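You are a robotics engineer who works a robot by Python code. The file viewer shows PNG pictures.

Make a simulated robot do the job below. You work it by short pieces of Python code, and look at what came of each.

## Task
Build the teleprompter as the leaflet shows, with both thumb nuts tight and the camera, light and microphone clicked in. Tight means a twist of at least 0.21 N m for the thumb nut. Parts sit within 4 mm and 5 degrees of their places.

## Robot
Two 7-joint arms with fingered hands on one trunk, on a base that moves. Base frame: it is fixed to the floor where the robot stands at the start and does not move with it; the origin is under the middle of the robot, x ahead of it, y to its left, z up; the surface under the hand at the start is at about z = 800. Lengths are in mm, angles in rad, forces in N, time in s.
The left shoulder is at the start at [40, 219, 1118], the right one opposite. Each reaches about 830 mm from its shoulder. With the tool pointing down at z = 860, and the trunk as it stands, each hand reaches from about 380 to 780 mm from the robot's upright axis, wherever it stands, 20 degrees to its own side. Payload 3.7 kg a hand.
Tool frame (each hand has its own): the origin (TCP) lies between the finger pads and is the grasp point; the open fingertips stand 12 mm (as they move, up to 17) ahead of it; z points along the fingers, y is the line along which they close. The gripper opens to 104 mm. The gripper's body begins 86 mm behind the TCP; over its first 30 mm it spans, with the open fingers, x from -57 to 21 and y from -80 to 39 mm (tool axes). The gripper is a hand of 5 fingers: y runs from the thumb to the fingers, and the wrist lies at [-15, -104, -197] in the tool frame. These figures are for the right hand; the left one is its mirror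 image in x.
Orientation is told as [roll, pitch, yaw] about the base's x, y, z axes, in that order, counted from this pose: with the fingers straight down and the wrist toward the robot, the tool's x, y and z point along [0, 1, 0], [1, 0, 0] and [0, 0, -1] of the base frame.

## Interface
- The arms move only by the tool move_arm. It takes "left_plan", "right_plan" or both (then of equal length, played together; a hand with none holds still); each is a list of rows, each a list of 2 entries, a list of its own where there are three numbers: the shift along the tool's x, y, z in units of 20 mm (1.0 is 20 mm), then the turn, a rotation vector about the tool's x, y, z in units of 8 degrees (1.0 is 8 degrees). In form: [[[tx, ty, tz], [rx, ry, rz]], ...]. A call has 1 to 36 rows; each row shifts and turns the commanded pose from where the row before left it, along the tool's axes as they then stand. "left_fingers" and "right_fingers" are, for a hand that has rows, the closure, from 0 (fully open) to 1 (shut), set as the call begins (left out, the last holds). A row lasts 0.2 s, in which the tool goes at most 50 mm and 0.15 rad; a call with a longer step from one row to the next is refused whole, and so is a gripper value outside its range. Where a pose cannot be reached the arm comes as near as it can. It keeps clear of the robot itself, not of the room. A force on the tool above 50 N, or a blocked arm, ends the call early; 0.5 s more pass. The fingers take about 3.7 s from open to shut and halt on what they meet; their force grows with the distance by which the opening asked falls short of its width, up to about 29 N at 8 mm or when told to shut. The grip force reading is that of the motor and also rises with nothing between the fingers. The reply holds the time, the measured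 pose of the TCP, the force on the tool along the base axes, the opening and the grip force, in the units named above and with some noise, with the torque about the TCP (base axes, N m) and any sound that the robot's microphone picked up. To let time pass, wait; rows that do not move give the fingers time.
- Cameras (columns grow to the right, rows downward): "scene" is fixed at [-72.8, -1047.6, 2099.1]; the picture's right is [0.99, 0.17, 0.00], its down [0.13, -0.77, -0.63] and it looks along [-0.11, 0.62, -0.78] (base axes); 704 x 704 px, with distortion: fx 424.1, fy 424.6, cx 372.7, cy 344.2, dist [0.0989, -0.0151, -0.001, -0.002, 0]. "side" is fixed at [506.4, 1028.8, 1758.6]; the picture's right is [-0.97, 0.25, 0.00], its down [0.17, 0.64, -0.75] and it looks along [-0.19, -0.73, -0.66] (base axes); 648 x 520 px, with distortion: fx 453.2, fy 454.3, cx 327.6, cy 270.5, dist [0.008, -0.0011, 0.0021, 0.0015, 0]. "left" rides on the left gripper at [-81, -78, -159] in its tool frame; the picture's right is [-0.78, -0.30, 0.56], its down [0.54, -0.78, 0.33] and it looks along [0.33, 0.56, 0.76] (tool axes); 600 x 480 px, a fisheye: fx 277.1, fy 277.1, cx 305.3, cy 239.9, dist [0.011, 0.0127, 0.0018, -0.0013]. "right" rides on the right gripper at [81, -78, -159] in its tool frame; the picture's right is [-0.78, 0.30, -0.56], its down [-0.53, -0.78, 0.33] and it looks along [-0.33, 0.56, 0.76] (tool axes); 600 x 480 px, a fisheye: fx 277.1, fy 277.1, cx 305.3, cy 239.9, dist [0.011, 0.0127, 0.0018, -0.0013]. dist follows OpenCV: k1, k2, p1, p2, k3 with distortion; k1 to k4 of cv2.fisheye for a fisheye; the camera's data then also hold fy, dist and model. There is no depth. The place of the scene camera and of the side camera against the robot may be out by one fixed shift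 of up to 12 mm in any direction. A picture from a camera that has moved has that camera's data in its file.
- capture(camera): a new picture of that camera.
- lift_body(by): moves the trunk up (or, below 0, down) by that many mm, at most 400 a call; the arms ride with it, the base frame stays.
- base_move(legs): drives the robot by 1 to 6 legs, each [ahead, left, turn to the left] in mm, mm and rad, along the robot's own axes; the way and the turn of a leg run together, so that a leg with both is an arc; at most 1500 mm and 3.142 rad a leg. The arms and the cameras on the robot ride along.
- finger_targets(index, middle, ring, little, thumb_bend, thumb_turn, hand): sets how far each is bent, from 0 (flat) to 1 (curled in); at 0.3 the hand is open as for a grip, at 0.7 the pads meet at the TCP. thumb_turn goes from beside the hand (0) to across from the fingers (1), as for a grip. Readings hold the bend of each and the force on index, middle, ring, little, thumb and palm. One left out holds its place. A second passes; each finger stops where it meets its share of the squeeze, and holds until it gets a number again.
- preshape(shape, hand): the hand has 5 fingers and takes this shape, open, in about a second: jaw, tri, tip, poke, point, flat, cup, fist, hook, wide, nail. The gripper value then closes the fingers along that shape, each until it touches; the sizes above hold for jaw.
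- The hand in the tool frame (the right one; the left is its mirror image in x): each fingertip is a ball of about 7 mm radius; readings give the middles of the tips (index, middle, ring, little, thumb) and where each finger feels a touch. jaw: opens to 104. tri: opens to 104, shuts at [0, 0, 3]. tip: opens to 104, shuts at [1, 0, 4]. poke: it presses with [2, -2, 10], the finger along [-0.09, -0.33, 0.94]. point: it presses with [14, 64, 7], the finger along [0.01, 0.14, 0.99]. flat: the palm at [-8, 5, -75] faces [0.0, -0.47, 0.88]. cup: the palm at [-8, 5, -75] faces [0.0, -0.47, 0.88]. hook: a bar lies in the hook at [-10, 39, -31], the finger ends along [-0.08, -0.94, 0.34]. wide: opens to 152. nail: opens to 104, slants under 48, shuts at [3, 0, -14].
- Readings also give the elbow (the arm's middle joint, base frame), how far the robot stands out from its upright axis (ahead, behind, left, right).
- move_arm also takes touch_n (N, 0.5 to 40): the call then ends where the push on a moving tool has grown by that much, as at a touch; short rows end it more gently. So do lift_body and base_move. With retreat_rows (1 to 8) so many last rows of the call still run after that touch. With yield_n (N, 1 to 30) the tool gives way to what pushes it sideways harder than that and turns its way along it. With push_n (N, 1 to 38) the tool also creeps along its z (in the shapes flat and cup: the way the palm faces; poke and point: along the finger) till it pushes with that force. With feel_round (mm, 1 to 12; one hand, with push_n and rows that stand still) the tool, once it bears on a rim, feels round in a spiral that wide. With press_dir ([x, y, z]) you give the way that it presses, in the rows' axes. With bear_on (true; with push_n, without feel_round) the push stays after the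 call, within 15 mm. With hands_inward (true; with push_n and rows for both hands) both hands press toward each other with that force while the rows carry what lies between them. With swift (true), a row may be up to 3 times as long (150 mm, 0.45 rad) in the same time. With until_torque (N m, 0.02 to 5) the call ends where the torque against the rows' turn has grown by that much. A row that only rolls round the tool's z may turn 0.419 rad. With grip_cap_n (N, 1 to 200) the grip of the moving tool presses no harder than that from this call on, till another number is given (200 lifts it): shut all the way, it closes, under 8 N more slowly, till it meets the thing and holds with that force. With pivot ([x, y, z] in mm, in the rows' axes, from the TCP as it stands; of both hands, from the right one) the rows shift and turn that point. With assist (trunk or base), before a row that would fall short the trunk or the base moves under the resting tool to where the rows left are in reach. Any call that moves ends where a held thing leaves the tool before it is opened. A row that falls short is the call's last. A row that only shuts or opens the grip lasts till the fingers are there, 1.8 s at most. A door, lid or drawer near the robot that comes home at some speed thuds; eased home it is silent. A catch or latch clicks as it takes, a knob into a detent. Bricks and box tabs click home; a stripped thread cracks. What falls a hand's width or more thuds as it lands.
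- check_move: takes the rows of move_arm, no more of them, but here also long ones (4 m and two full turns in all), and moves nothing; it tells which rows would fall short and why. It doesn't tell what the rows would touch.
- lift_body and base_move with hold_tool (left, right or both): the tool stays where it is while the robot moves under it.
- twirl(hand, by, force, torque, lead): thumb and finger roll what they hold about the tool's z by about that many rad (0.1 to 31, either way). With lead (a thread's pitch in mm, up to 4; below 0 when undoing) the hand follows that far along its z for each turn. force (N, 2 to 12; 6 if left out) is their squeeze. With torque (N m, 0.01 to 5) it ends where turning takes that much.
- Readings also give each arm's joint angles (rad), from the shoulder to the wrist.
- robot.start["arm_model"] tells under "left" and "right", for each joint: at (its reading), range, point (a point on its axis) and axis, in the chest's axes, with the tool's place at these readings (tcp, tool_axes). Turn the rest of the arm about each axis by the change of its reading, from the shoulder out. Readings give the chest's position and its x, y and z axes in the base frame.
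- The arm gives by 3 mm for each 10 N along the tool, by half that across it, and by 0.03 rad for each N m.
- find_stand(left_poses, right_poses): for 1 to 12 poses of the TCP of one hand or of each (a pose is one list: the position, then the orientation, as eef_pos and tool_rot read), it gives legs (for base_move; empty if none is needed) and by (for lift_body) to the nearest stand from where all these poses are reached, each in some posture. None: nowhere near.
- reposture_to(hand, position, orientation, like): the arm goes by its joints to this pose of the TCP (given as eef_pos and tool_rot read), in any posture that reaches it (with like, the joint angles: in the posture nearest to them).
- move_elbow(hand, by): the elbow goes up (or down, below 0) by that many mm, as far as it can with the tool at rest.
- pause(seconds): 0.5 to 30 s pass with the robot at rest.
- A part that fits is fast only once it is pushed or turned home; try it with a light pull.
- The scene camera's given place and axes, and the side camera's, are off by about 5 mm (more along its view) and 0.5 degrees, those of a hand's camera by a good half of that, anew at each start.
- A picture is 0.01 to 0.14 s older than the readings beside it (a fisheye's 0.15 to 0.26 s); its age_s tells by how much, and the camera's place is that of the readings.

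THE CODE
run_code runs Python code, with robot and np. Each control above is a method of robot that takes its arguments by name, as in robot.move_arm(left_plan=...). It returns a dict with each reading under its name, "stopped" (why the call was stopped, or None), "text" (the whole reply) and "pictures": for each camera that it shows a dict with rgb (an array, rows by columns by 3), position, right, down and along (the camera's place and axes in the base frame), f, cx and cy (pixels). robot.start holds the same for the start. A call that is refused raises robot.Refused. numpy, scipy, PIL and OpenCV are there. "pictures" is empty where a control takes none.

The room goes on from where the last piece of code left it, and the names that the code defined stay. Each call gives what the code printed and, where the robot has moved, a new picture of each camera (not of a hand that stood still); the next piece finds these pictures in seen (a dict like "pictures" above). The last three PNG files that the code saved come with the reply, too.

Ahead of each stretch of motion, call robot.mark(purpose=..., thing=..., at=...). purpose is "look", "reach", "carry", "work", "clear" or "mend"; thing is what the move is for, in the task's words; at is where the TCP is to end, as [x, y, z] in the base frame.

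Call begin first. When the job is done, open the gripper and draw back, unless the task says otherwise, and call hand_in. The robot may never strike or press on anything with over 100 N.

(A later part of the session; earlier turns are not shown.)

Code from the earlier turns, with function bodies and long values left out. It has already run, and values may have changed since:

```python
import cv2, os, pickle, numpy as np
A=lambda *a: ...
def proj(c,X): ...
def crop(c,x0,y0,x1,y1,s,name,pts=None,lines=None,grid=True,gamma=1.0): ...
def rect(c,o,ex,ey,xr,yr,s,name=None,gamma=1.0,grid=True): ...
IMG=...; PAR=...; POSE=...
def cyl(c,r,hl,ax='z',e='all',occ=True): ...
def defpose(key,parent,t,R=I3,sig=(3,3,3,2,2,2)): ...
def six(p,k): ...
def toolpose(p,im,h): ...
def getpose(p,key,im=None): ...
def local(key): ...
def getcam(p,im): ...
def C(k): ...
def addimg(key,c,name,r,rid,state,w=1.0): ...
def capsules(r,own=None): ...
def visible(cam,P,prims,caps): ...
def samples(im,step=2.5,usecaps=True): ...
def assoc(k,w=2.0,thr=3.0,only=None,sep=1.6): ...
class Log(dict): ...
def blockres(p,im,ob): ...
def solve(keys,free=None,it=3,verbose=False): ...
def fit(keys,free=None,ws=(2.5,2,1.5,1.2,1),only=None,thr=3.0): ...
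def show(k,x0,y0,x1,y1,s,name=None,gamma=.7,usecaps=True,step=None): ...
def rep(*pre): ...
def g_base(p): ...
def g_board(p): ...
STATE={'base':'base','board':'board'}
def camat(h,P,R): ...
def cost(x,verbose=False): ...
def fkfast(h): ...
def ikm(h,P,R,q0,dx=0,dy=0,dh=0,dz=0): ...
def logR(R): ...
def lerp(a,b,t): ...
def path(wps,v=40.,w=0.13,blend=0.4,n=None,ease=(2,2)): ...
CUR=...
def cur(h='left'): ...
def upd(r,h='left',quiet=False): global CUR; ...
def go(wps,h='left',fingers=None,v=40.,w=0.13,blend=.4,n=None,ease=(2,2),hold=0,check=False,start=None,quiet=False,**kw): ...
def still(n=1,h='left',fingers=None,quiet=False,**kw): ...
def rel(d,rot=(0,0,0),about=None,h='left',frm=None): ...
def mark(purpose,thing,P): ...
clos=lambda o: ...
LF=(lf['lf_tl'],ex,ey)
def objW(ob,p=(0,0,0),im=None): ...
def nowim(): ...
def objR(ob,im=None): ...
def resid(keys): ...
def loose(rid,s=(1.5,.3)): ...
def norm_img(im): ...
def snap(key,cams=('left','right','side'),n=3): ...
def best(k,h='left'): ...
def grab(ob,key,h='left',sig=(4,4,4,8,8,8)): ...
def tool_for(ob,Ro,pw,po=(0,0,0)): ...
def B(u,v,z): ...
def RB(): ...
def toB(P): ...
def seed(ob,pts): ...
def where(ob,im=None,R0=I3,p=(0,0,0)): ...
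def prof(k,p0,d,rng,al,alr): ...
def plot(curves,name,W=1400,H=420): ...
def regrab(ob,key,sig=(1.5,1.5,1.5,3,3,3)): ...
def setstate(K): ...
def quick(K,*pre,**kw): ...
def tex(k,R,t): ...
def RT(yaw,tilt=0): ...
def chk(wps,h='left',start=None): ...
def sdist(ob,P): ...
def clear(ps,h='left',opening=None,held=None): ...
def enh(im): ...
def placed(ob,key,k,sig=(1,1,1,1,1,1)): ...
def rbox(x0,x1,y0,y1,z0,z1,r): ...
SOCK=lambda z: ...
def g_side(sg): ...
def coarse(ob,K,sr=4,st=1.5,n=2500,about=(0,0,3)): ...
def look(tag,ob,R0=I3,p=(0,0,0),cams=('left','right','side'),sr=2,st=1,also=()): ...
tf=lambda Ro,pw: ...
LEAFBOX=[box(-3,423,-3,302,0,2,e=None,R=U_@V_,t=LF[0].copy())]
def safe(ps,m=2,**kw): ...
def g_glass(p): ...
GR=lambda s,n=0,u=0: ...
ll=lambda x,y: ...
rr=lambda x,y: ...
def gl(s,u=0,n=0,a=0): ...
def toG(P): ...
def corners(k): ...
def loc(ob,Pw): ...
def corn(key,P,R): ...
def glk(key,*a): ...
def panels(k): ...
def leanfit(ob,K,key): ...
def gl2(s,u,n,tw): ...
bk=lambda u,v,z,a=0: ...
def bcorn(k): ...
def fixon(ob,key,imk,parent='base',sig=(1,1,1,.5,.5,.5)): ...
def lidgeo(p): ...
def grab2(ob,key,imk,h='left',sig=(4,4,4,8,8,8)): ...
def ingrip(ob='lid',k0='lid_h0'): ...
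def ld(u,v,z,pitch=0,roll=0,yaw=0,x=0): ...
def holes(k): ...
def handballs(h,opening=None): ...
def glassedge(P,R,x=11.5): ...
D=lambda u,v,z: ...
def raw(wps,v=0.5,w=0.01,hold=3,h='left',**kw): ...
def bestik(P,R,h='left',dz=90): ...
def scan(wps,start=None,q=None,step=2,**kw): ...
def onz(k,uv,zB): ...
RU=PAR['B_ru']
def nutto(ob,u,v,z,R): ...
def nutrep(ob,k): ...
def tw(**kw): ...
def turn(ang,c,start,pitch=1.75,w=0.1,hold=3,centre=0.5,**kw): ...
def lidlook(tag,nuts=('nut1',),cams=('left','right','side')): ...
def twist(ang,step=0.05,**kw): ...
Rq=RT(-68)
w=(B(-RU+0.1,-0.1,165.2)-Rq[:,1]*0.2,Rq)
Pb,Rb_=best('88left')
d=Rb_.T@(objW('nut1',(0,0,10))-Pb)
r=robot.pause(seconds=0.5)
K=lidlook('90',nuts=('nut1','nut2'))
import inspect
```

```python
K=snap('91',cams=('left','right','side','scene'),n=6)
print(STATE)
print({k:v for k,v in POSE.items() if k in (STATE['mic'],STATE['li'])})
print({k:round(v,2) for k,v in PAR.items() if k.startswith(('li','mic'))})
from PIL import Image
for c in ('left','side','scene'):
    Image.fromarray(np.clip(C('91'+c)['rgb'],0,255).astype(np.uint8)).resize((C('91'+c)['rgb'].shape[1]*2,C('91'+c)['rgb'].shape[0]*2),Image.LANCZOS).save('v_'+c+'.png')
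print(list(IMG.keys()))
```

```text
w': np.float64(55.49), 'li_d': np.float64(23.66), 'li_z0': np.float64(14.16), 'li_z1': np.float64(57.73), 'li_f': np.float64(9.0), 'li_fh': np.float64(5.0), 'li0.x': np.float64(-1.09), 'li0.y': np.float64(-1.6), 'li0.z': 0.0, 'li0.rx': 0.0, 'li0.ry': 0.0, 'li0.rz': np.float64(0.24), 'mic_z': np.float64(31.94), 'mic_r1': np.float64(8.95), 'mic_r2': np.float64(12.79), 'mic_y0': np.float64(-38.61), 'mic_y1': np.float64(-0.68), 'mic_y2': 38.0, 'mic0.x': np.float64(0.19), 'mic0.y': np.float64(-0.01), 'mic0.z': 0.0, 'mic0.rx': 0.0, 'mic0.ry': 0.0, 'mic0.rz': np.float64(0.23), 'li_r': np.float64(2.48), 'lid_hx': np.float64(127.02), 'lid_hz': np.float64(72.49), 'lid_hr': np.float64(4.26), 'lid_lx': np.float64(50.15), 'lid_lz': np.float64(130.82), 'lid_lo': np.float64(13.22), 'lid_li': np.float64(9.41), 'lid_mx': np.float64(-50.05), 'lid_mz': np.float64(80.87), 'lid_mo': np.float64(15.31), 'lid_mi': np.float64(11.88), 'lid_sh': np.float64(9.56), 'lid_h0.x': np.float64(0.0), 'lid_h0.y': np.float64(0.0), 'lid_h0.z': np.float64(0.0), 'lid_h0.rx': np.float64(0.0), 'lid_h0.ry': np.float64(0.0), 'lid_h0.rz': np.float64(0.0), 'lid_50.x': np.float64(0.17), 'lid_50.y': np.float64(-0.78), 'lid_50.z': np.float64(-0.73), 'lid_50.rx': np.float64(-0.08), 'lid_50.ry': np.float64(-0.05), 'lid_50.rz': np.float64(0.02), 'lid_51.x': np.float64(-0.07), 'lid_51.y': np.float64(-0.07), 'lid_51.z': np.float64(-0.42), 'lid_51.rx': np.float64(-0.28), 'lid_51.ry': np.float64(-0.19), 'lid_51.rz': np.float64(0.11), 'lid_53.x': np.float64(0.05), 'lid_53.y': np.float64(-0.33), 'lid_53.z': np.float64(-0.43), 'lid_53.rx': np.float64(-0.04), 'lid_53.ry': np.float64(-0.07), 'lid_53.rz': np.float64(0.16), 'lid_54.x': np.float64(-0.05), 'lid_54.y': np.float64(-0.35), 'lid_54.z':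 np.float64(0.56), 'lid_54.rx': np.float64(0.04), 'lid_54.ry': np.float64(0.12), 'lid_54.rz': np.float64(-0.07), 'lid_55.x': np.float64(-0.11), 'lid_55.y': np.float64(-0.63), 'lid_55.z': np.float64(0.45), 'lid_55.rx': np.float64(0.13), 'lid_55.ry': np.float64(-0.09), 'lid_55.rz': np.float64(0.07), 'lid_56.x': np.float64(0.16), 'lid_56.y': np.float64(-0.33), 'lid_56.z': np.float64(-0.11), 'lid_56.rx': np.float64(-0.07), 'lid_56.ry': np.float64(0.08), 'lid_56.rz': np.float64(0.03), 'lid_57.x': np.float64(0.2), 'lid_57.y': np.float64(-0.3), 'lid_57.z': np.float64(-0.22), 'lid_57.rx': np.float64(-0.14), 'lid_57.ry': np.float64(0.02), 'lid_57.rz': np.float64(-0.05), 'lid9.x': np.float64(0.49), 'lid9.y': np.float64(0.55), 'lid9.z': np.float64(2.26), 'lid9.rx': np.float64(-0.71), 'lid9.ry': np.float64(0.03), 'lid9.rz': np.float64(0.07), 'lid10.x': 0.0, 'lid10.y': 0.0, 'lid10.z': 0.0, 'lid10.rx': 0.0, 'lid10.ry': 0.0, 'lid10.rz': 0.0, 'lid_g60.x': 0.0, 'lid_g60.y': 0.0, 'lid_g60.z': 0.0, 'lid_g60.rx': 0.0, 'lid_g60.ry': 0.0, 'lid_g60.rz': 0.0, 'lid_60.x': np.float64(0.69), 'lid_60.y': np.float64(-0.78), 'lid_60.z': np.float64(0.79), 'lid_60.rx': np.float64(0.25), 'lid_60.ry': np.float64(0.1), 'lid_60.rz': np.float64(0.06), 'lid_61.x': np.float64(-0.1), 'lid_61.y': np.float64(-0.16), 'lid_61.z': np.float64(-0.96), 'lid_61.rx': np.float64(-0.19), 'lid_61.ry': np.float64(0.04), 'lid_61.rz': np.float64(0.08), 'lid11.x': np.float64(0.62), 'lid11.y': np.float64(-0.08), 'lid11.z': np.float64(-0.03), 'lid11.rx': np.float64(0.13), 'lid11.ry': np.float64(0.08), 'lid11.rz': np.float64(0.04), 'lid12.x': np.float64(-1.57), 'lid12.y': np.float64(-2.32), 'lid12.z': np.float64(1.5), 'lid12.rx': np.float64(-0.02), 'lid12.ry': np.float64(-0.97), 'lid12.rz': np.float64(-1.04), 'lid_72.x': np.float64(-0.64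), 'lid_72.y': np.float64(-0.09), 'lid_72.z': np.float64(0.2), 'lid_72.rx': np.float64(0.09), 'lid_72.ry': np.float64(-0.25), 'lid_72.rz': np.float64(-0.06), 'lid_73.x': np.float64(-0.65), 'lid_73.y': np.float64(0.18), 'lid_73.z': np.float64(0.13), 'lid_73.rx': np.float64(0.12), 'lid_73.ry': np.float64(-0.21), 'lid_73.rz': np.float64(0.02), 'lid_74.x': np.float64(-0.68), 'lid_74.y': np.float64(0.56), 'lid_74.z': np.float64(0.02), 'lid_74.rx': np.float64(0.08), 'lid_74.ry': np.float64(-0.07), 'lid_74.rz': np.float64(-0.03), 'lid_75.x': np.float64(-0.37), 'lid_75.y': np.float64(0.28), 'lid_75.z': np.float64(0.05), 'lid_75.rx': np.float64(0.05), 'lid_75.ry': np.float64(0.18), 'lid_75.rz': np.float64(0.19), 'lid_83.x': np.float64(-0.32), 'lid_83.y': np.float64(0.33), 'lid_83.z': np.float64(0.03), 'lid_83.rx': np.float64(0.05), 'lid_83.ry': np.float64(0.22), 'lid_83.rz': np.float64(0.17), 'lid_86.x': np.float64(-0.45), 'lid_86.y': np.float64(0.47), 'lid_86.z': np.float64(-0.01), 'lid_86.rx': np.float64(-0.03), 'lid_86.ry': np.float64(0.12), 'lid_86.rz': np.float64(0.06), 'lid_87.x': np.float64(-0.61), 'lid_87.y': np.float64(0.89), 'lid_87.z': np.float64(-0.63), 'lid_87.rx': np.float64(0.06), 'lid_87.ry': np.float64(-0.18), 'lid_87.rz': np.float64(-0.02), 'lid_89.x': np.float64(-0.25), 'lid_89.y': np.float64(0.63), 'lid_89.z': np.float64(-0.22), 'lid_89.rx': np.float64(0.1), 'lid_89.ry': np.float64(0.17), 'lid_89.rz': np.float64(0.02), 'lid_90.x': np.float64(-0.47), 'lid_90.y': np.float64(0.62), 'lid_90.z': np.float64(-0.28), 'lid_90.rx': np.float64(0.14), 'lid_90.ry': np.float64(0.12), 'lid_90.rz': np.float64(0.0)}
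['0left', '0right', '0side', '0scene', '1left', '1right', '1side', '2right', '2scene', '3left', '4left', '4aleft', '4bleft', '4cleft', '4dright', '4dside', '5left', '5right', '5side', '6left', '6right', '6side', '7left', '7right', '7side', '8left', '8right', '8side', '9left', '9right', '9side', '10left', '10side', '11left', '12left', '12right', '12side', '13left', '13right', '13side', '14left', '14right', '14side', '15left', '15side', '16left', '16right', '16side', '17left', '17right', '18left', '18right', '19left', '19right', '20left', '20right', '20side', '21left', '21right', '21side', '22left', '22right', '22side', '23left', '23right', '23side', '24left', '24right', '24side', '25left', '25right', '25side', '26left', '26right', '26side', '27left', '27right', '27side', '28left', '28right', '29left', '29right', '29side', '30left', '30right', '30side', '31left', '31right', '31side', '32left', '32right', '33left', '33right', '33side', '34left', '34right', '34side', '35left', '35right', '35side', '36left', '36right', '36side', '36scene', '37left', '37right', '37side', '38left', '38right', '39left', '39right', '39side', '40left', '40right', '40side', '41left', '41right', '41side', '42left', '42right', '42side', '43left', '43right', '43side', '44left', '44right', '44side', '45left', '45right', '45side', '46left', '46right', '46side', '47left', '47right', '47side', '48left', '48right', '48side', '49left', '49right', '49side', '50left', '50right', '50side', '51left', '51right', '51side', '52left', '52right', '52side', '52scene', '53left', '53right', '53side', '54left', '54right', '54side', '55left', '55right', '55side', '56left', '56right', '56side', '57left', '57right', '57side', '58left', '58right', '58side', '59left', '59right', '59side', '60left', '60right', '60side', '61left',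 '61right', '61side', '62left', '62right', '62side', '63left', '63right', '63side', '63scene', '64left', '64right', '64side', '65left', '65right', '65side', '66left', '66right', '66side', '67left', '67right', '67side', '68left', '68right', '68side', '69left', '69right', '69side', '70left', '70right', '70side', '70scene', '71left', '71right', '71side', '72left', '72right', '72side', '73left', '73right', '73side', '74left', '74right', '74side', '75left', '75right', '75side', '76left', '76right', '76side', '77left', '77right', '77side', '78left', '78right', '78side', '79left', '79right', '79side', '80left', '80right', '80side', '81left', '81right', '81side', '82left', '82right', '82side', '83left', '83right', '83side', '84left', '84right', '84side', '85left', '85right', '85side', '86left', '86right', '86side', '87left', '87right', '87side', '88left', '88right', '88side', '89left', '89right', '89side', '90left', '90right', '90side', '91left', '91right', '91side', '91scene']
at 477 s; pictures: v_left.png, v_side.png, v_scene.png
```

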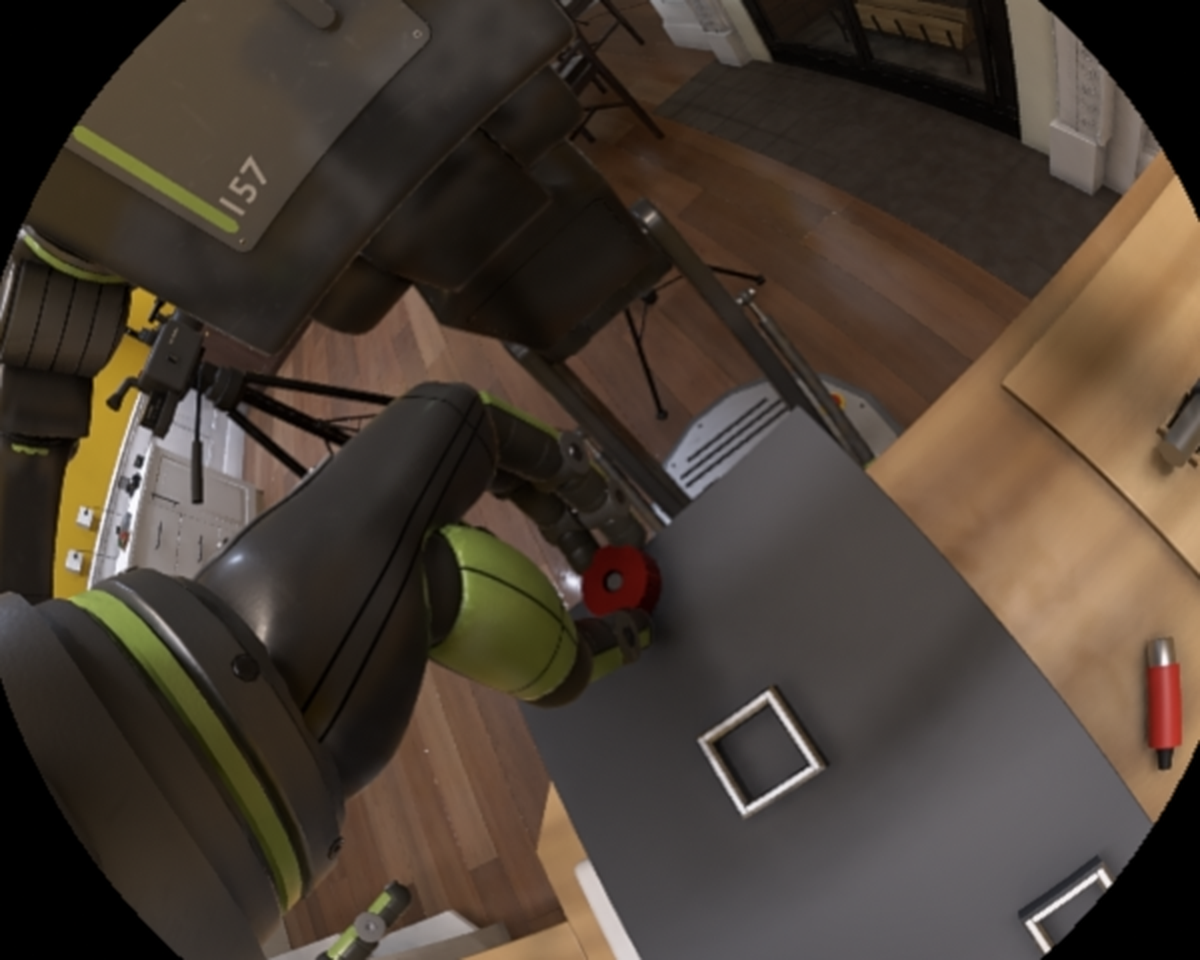

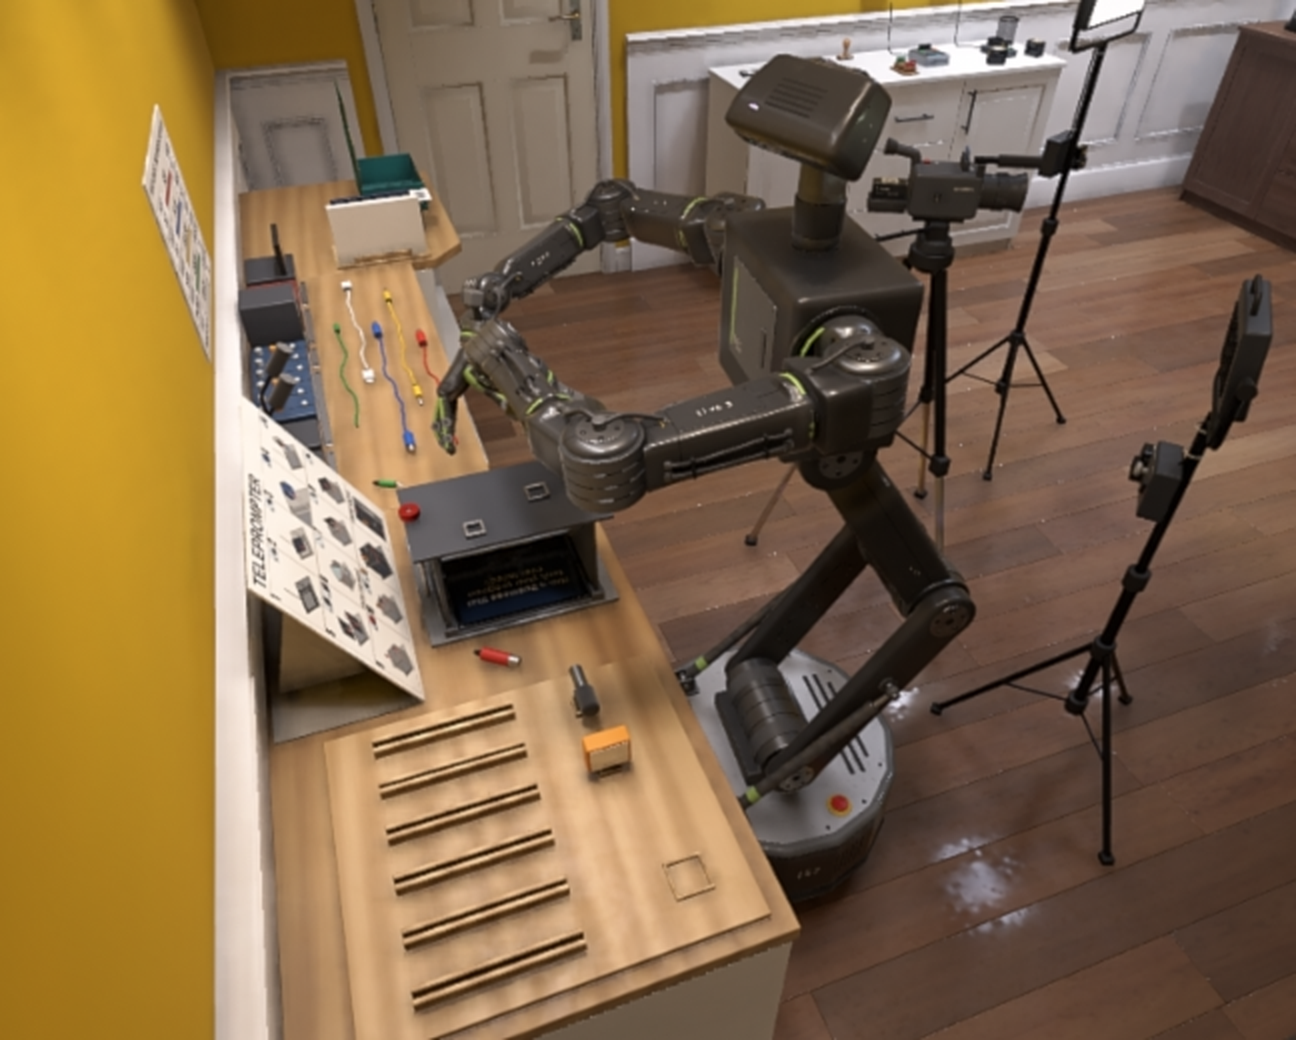

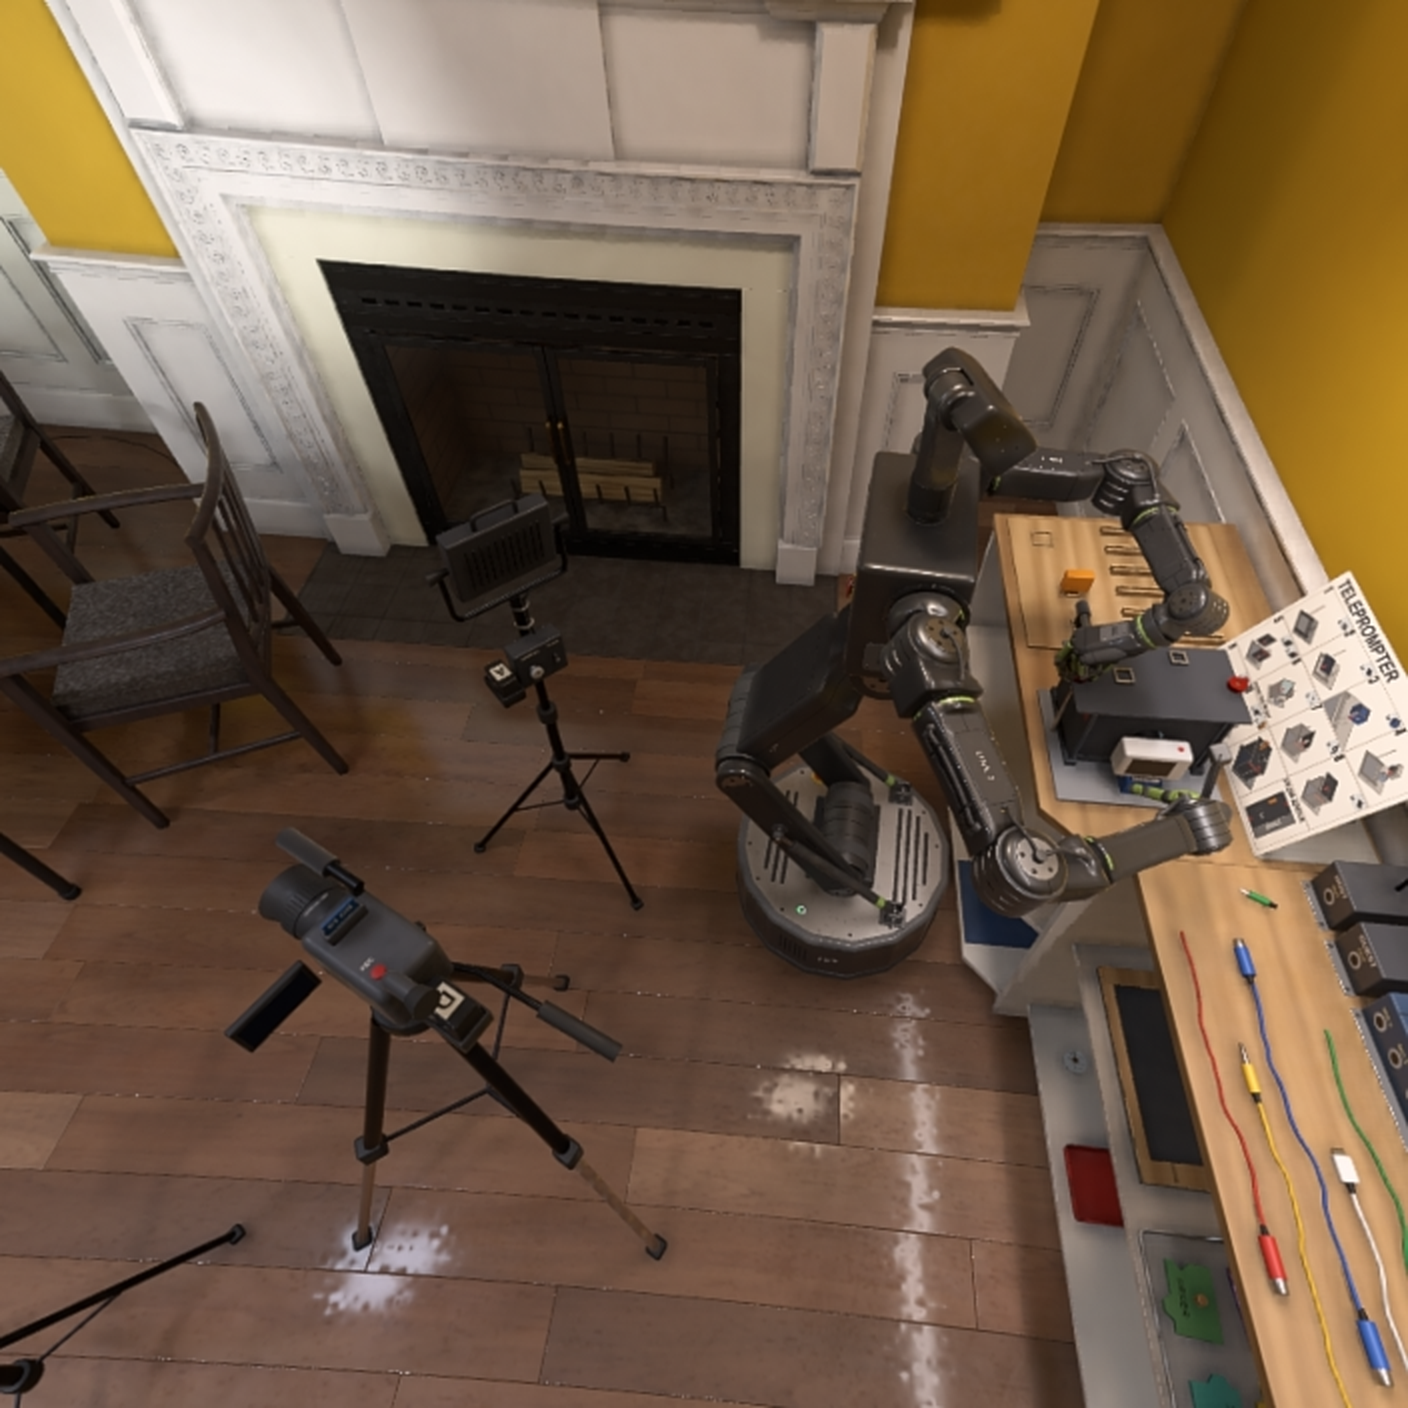

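```python
print(STATE); print(POSE[STATE['mic']][:2],POSE[STATE['li']][:2])
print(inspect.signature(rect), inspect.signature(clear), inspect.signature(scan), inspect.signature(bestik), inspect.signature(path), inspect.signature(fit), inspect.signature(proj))
setstate(K)
show('91side',265,325,335,395,12,'a.png')
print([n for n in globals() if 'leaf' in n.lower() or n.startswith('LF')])
import os; print(sorted(os.listdir('.')))
```

```text
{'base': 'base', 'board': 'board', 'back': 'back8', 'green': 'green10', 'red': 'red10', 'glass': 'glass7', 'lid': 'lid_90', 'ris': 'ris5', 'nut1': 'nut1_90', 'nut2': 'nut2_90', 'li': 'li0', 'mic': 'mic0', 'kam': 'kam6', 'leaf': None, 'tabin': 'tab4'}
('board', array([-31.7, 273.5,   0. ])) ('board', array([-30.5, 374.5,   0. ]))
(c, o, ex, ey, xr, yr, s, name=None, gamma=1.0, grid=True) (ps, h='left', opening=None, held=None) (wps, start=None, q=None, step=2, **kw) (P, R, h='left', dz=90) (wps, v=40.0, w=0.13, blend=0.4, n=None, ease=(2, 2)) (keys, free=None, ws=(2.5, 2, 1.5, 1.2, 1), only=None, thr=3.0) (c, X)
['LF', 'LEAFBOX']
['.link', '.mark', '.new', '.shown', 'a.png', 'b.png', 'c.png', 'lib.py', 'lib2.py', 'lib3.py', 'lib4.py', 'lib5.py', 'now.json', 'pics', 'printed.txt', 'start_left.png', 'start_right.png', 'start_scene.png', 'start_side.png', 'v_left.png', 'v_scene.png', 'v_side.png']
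at 477 s; pictures: a.png
```

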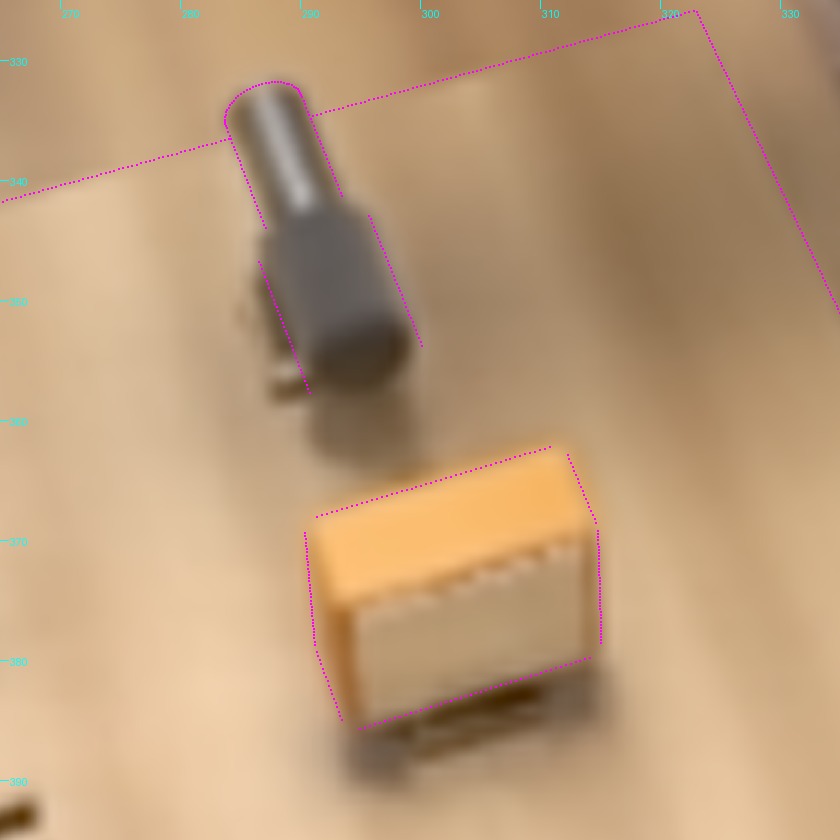

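```python
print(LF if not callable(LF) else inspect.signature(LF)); print(LEAFBOX)
# best stored views of mic / light
for ob in ('mic','li'):
    Pw=objW(ob,(0,0,15),IMG['91side'])
    L=[]
    for k in IMG:
        if k.endswith('left'):
            c=C(k); d=Pw-A(c['position']); uv=proj(c,Pw[None])[0]
            if 15<uv[0]<585 and 15<uv[1]<465 and np.hypot(uv[0]-305,uv[1]-240)<310: L.append((round(np.linalg.norm(d)),k,uv.round(),(RB().T@-d).round()))
    L.sort(key=lambda x:x[0]); print(ob); [print(x) for x in L[:25]]
```

```text
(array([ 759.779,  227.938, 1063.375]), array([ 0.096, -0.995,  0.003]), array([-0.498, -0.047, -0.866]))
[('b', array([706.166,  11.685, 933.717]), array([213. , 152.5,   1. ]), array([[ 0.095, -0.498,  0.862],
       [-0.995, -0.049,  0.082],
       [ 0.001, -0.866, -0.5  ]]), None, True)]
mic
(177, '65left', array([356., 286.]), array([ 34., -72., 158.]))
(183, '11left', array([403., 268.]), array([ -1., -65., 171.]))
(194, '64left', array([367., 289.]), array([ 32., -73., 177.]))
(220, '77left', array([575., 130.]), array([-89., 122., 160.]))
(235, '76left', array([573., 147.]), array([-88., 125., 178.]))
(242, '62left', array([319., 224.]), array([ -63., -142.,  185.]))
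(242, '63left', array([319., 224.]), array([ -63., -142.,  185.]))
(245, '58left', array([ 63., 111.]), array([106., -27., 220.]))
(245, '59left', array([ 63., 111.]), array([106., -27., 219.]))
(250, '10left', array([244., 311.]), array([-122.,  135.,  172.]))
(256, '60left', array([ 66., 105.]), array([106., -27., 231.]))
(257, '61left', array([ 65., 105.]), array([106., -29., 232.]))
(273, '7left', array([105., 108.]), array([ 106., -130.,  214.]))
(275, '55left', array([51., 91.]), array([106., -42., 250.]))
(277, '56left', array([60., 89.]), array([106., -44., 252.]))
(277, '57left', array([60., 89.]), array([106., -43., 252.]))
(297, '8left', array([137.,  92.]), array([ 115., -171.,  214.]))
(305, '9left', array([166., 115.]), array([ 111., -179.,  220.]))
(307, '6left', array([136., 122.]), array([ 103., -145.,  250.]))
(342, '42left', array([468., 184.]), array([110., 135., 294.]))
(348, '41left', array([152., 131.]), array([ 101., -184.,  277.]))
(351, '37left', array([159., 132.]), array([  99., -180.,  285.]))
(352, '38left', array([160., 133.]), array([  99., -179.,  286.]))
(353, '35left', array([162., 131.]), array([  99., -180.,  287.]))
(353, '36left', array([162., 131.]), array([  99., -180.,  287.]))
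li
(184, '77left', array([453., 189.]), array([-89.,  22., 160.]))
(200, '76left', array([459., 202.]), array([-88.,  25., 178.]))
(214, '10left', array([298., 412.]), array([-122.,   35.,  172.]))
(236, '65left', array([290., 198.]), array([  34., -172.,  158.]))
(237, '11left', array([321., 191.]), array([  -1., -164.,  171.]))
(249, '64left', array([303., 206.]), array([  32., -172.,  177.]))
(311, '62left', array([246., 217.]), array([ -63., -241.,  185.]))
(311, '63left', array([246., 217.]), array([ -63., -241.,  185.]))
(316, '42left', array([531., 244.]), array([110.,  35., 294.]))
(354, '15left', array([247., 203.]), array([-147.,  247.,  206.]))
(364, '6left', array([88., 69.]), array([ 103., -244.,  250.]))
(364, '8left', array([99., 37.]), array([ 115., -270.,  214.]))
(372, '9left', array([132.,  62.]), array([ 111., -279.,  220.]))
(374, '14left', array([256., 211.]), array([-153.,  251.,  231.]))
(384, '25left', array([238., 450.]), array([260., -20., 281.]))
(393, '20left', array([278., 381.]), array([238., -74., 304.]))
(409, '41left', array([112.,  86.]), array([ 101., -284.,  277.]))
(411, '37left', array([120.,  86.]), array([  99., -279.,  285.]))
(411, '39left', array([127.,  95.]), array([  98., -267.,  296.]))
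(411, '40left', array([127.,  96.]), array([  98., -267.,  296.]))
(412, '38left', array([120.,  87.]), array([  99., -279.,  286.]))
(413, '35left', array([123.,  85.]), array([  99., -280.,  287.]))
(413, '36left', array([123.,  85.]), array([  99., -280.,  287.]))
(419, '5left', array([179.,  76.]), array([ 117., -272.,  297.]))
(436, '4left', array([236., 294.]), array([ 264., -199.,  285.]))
at 477 s; pictures: none, as the robot has not moved
```

```python
def montage(items,name,cols=3,sz=450,gamma=0.6):
    tiles=[]
    for k,Pw,rmm in items:
        c=C(k); d=np.linalg.norm(Pw-A(c['position'])); 
        # perspective view looking at Pw with world up
        fw=(Pw-A(c['position']))/d; rt=np.cross(fw,[0,0,1.]); rt/=np.linalg.norm(rt); dn=np.cross(fw,rt)
        g=np.linspace(-rmm,rmm,sz); X=Pw+g[None,:,None]*rt+g[:,None,None]*dn
        uv=proj(c,X.reshape(-1,3)).reshape(sz,sz,2).astype(np.float32)
        t=cv2.remap(c['rgb'].astype(np.float32),uv[...,0],uv[...,1],cv2.INTER_CUBIC)
        t=(np.clip(t/255,0,1)**gamma*255).astype(np.uint8).copy(); cv2.putText(t,k,(5,18),0,0.6,(0,255,255),1); tiles.append(t)
    while len(tiles)%cols: tiles.append(np.zeros_like(tiles[0]))
    Image.fromarray(np.vstack([np.hstack(tiles[i:i+cols]) for i in range(0,len(tiles),cols)])).save(name)
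import cv2
Pm=objW('mic',(0,0,20),IMG['91side']); Pl=objW('li',(0,0,25),IMG['91side'])
montage([(k,Pm,50) for k in ['65left','11left','77left','62left','58left','7left']],'a.png')
montage([(k,Pl,50) for k in ['77left','10left','65left','11left','62left','15left']],'b.png')
# leaflet views
Pw=A(LEAFBOX[0][1]); L=[]
for k in IMG:
    if k.endswith(('left','right')):
        c=C(k); d=Pw-A(c['position']); uv=proj(c,Pw[None])[0]
        if 15<uv[0]<585 and 15<uv[1]<465: L.append((round(np.linalg.norm(d)),k,uv.round()))
L.sort(key=lambda x:x[0]); print(L[:30])
```

```text
[(261, '85left', array([373., 177.])), (263, '41left', array([583., 139.])), (272, '37left', array([578., 151.])), (273, '35left', array([578., 156.])), (273, '36left', array([578., 156.])), (273, '38left', array([578., 151.])), (280, '83left', array([326., 184.])), (283, '82left', array([327., 187.])), (284, '39left', array([574., 158.])), (284, '40left', array([574., 158.])), (287, '81left', array([329., 189.])), (288, '24left', array([290., 166.])), (289, '21left', array([308., 167.])), (290, '79left', array([332., 188.])), (290, '80left', array([332., 188.])), (291, '86left', array([299., 198.])), (293, '84left', array([332., 191.])), (294, '78left', array([333., 193.])), (298, '23left', array([299., 174.])), (303, '22left', array([294., 178.])), (329, '54left', array([490., 118.])), (331, '12left', array([ 99., 459.])), (332, '13left', array([ 75., 452.])), (333, '55left', array([495., 124.])), (333, '56left', array([500., 130.])), (333, '57left', array([500., 131.])), (333, '58left', array([522., 156.])), (333, '59left', array([522., 156.])), (335, '61left', array([515., 146.])), (336, '53left', array([485., 114.]))]
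at 477 s; pictures: a.png, b.png
```

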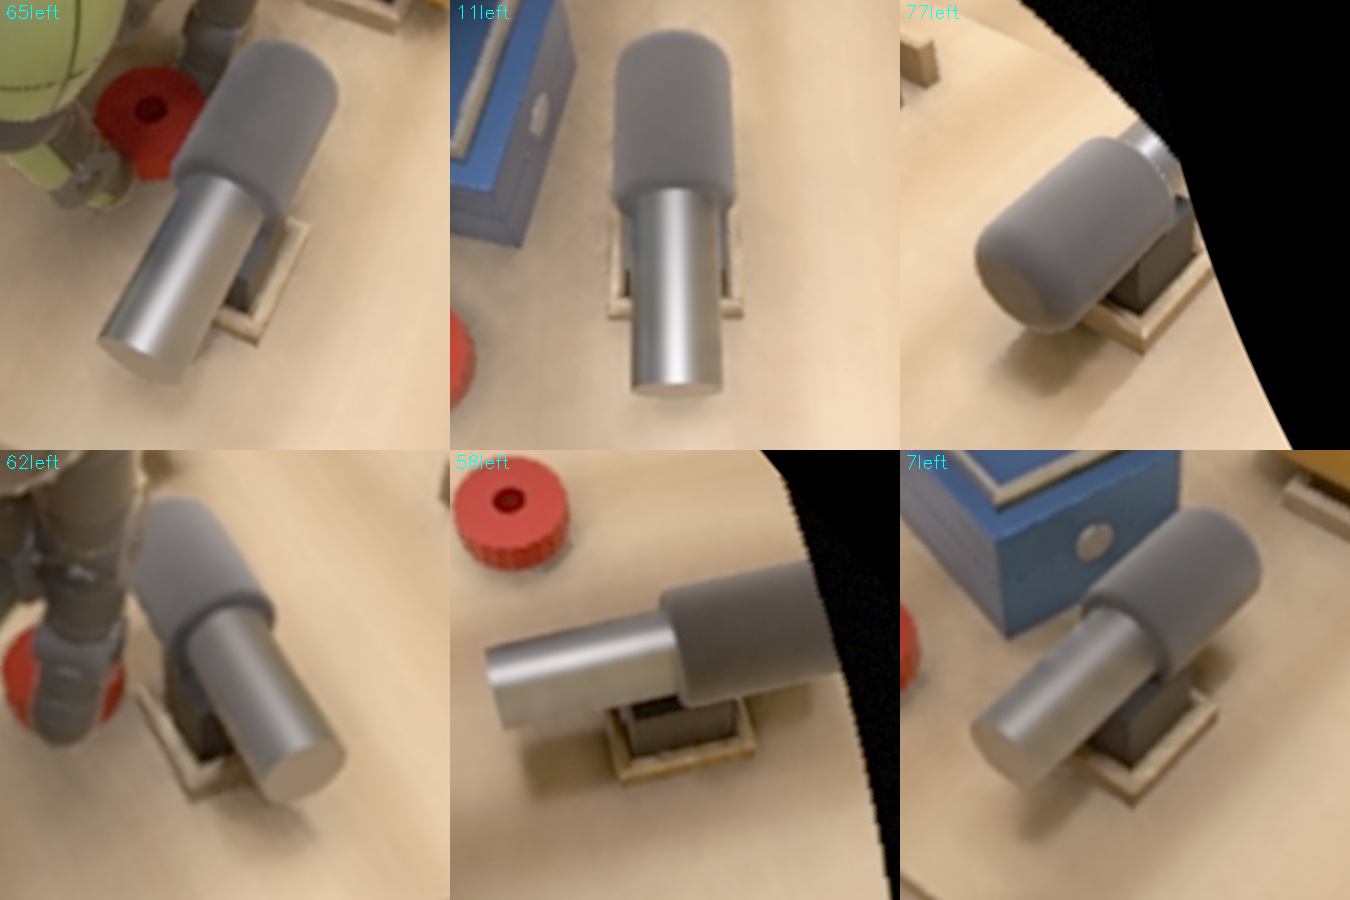

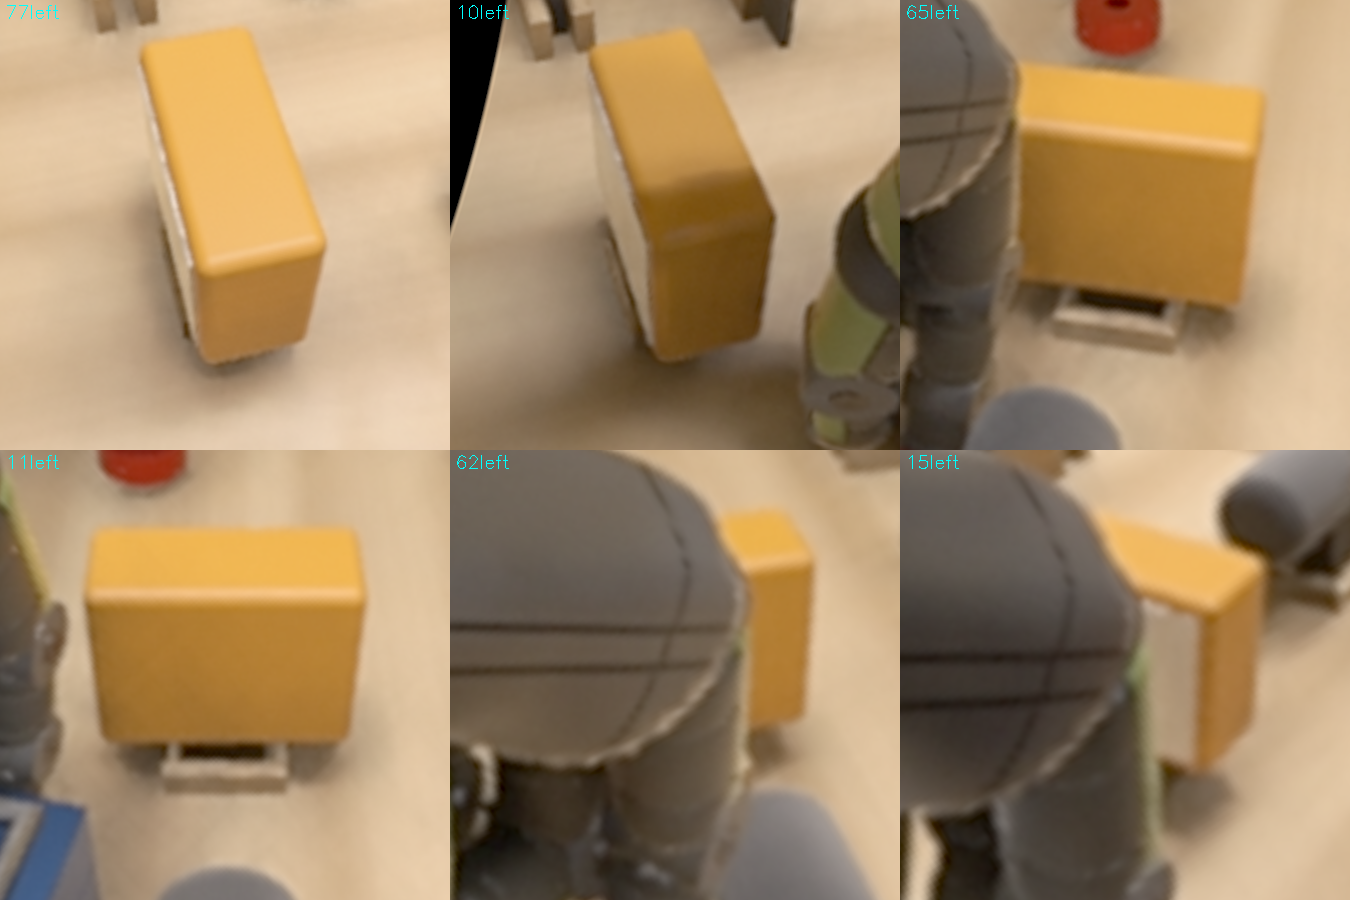

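```python
o,ex,ey=LF
for k,n in (('85left','a.png'),('83left','b.png')):
    rect(C(k),o,ex,ey,(0,426),(0,305),3.2,n,gamma=0.9,grid=False)
```

```text
at 477 s; pictures: a.png, b.png
```

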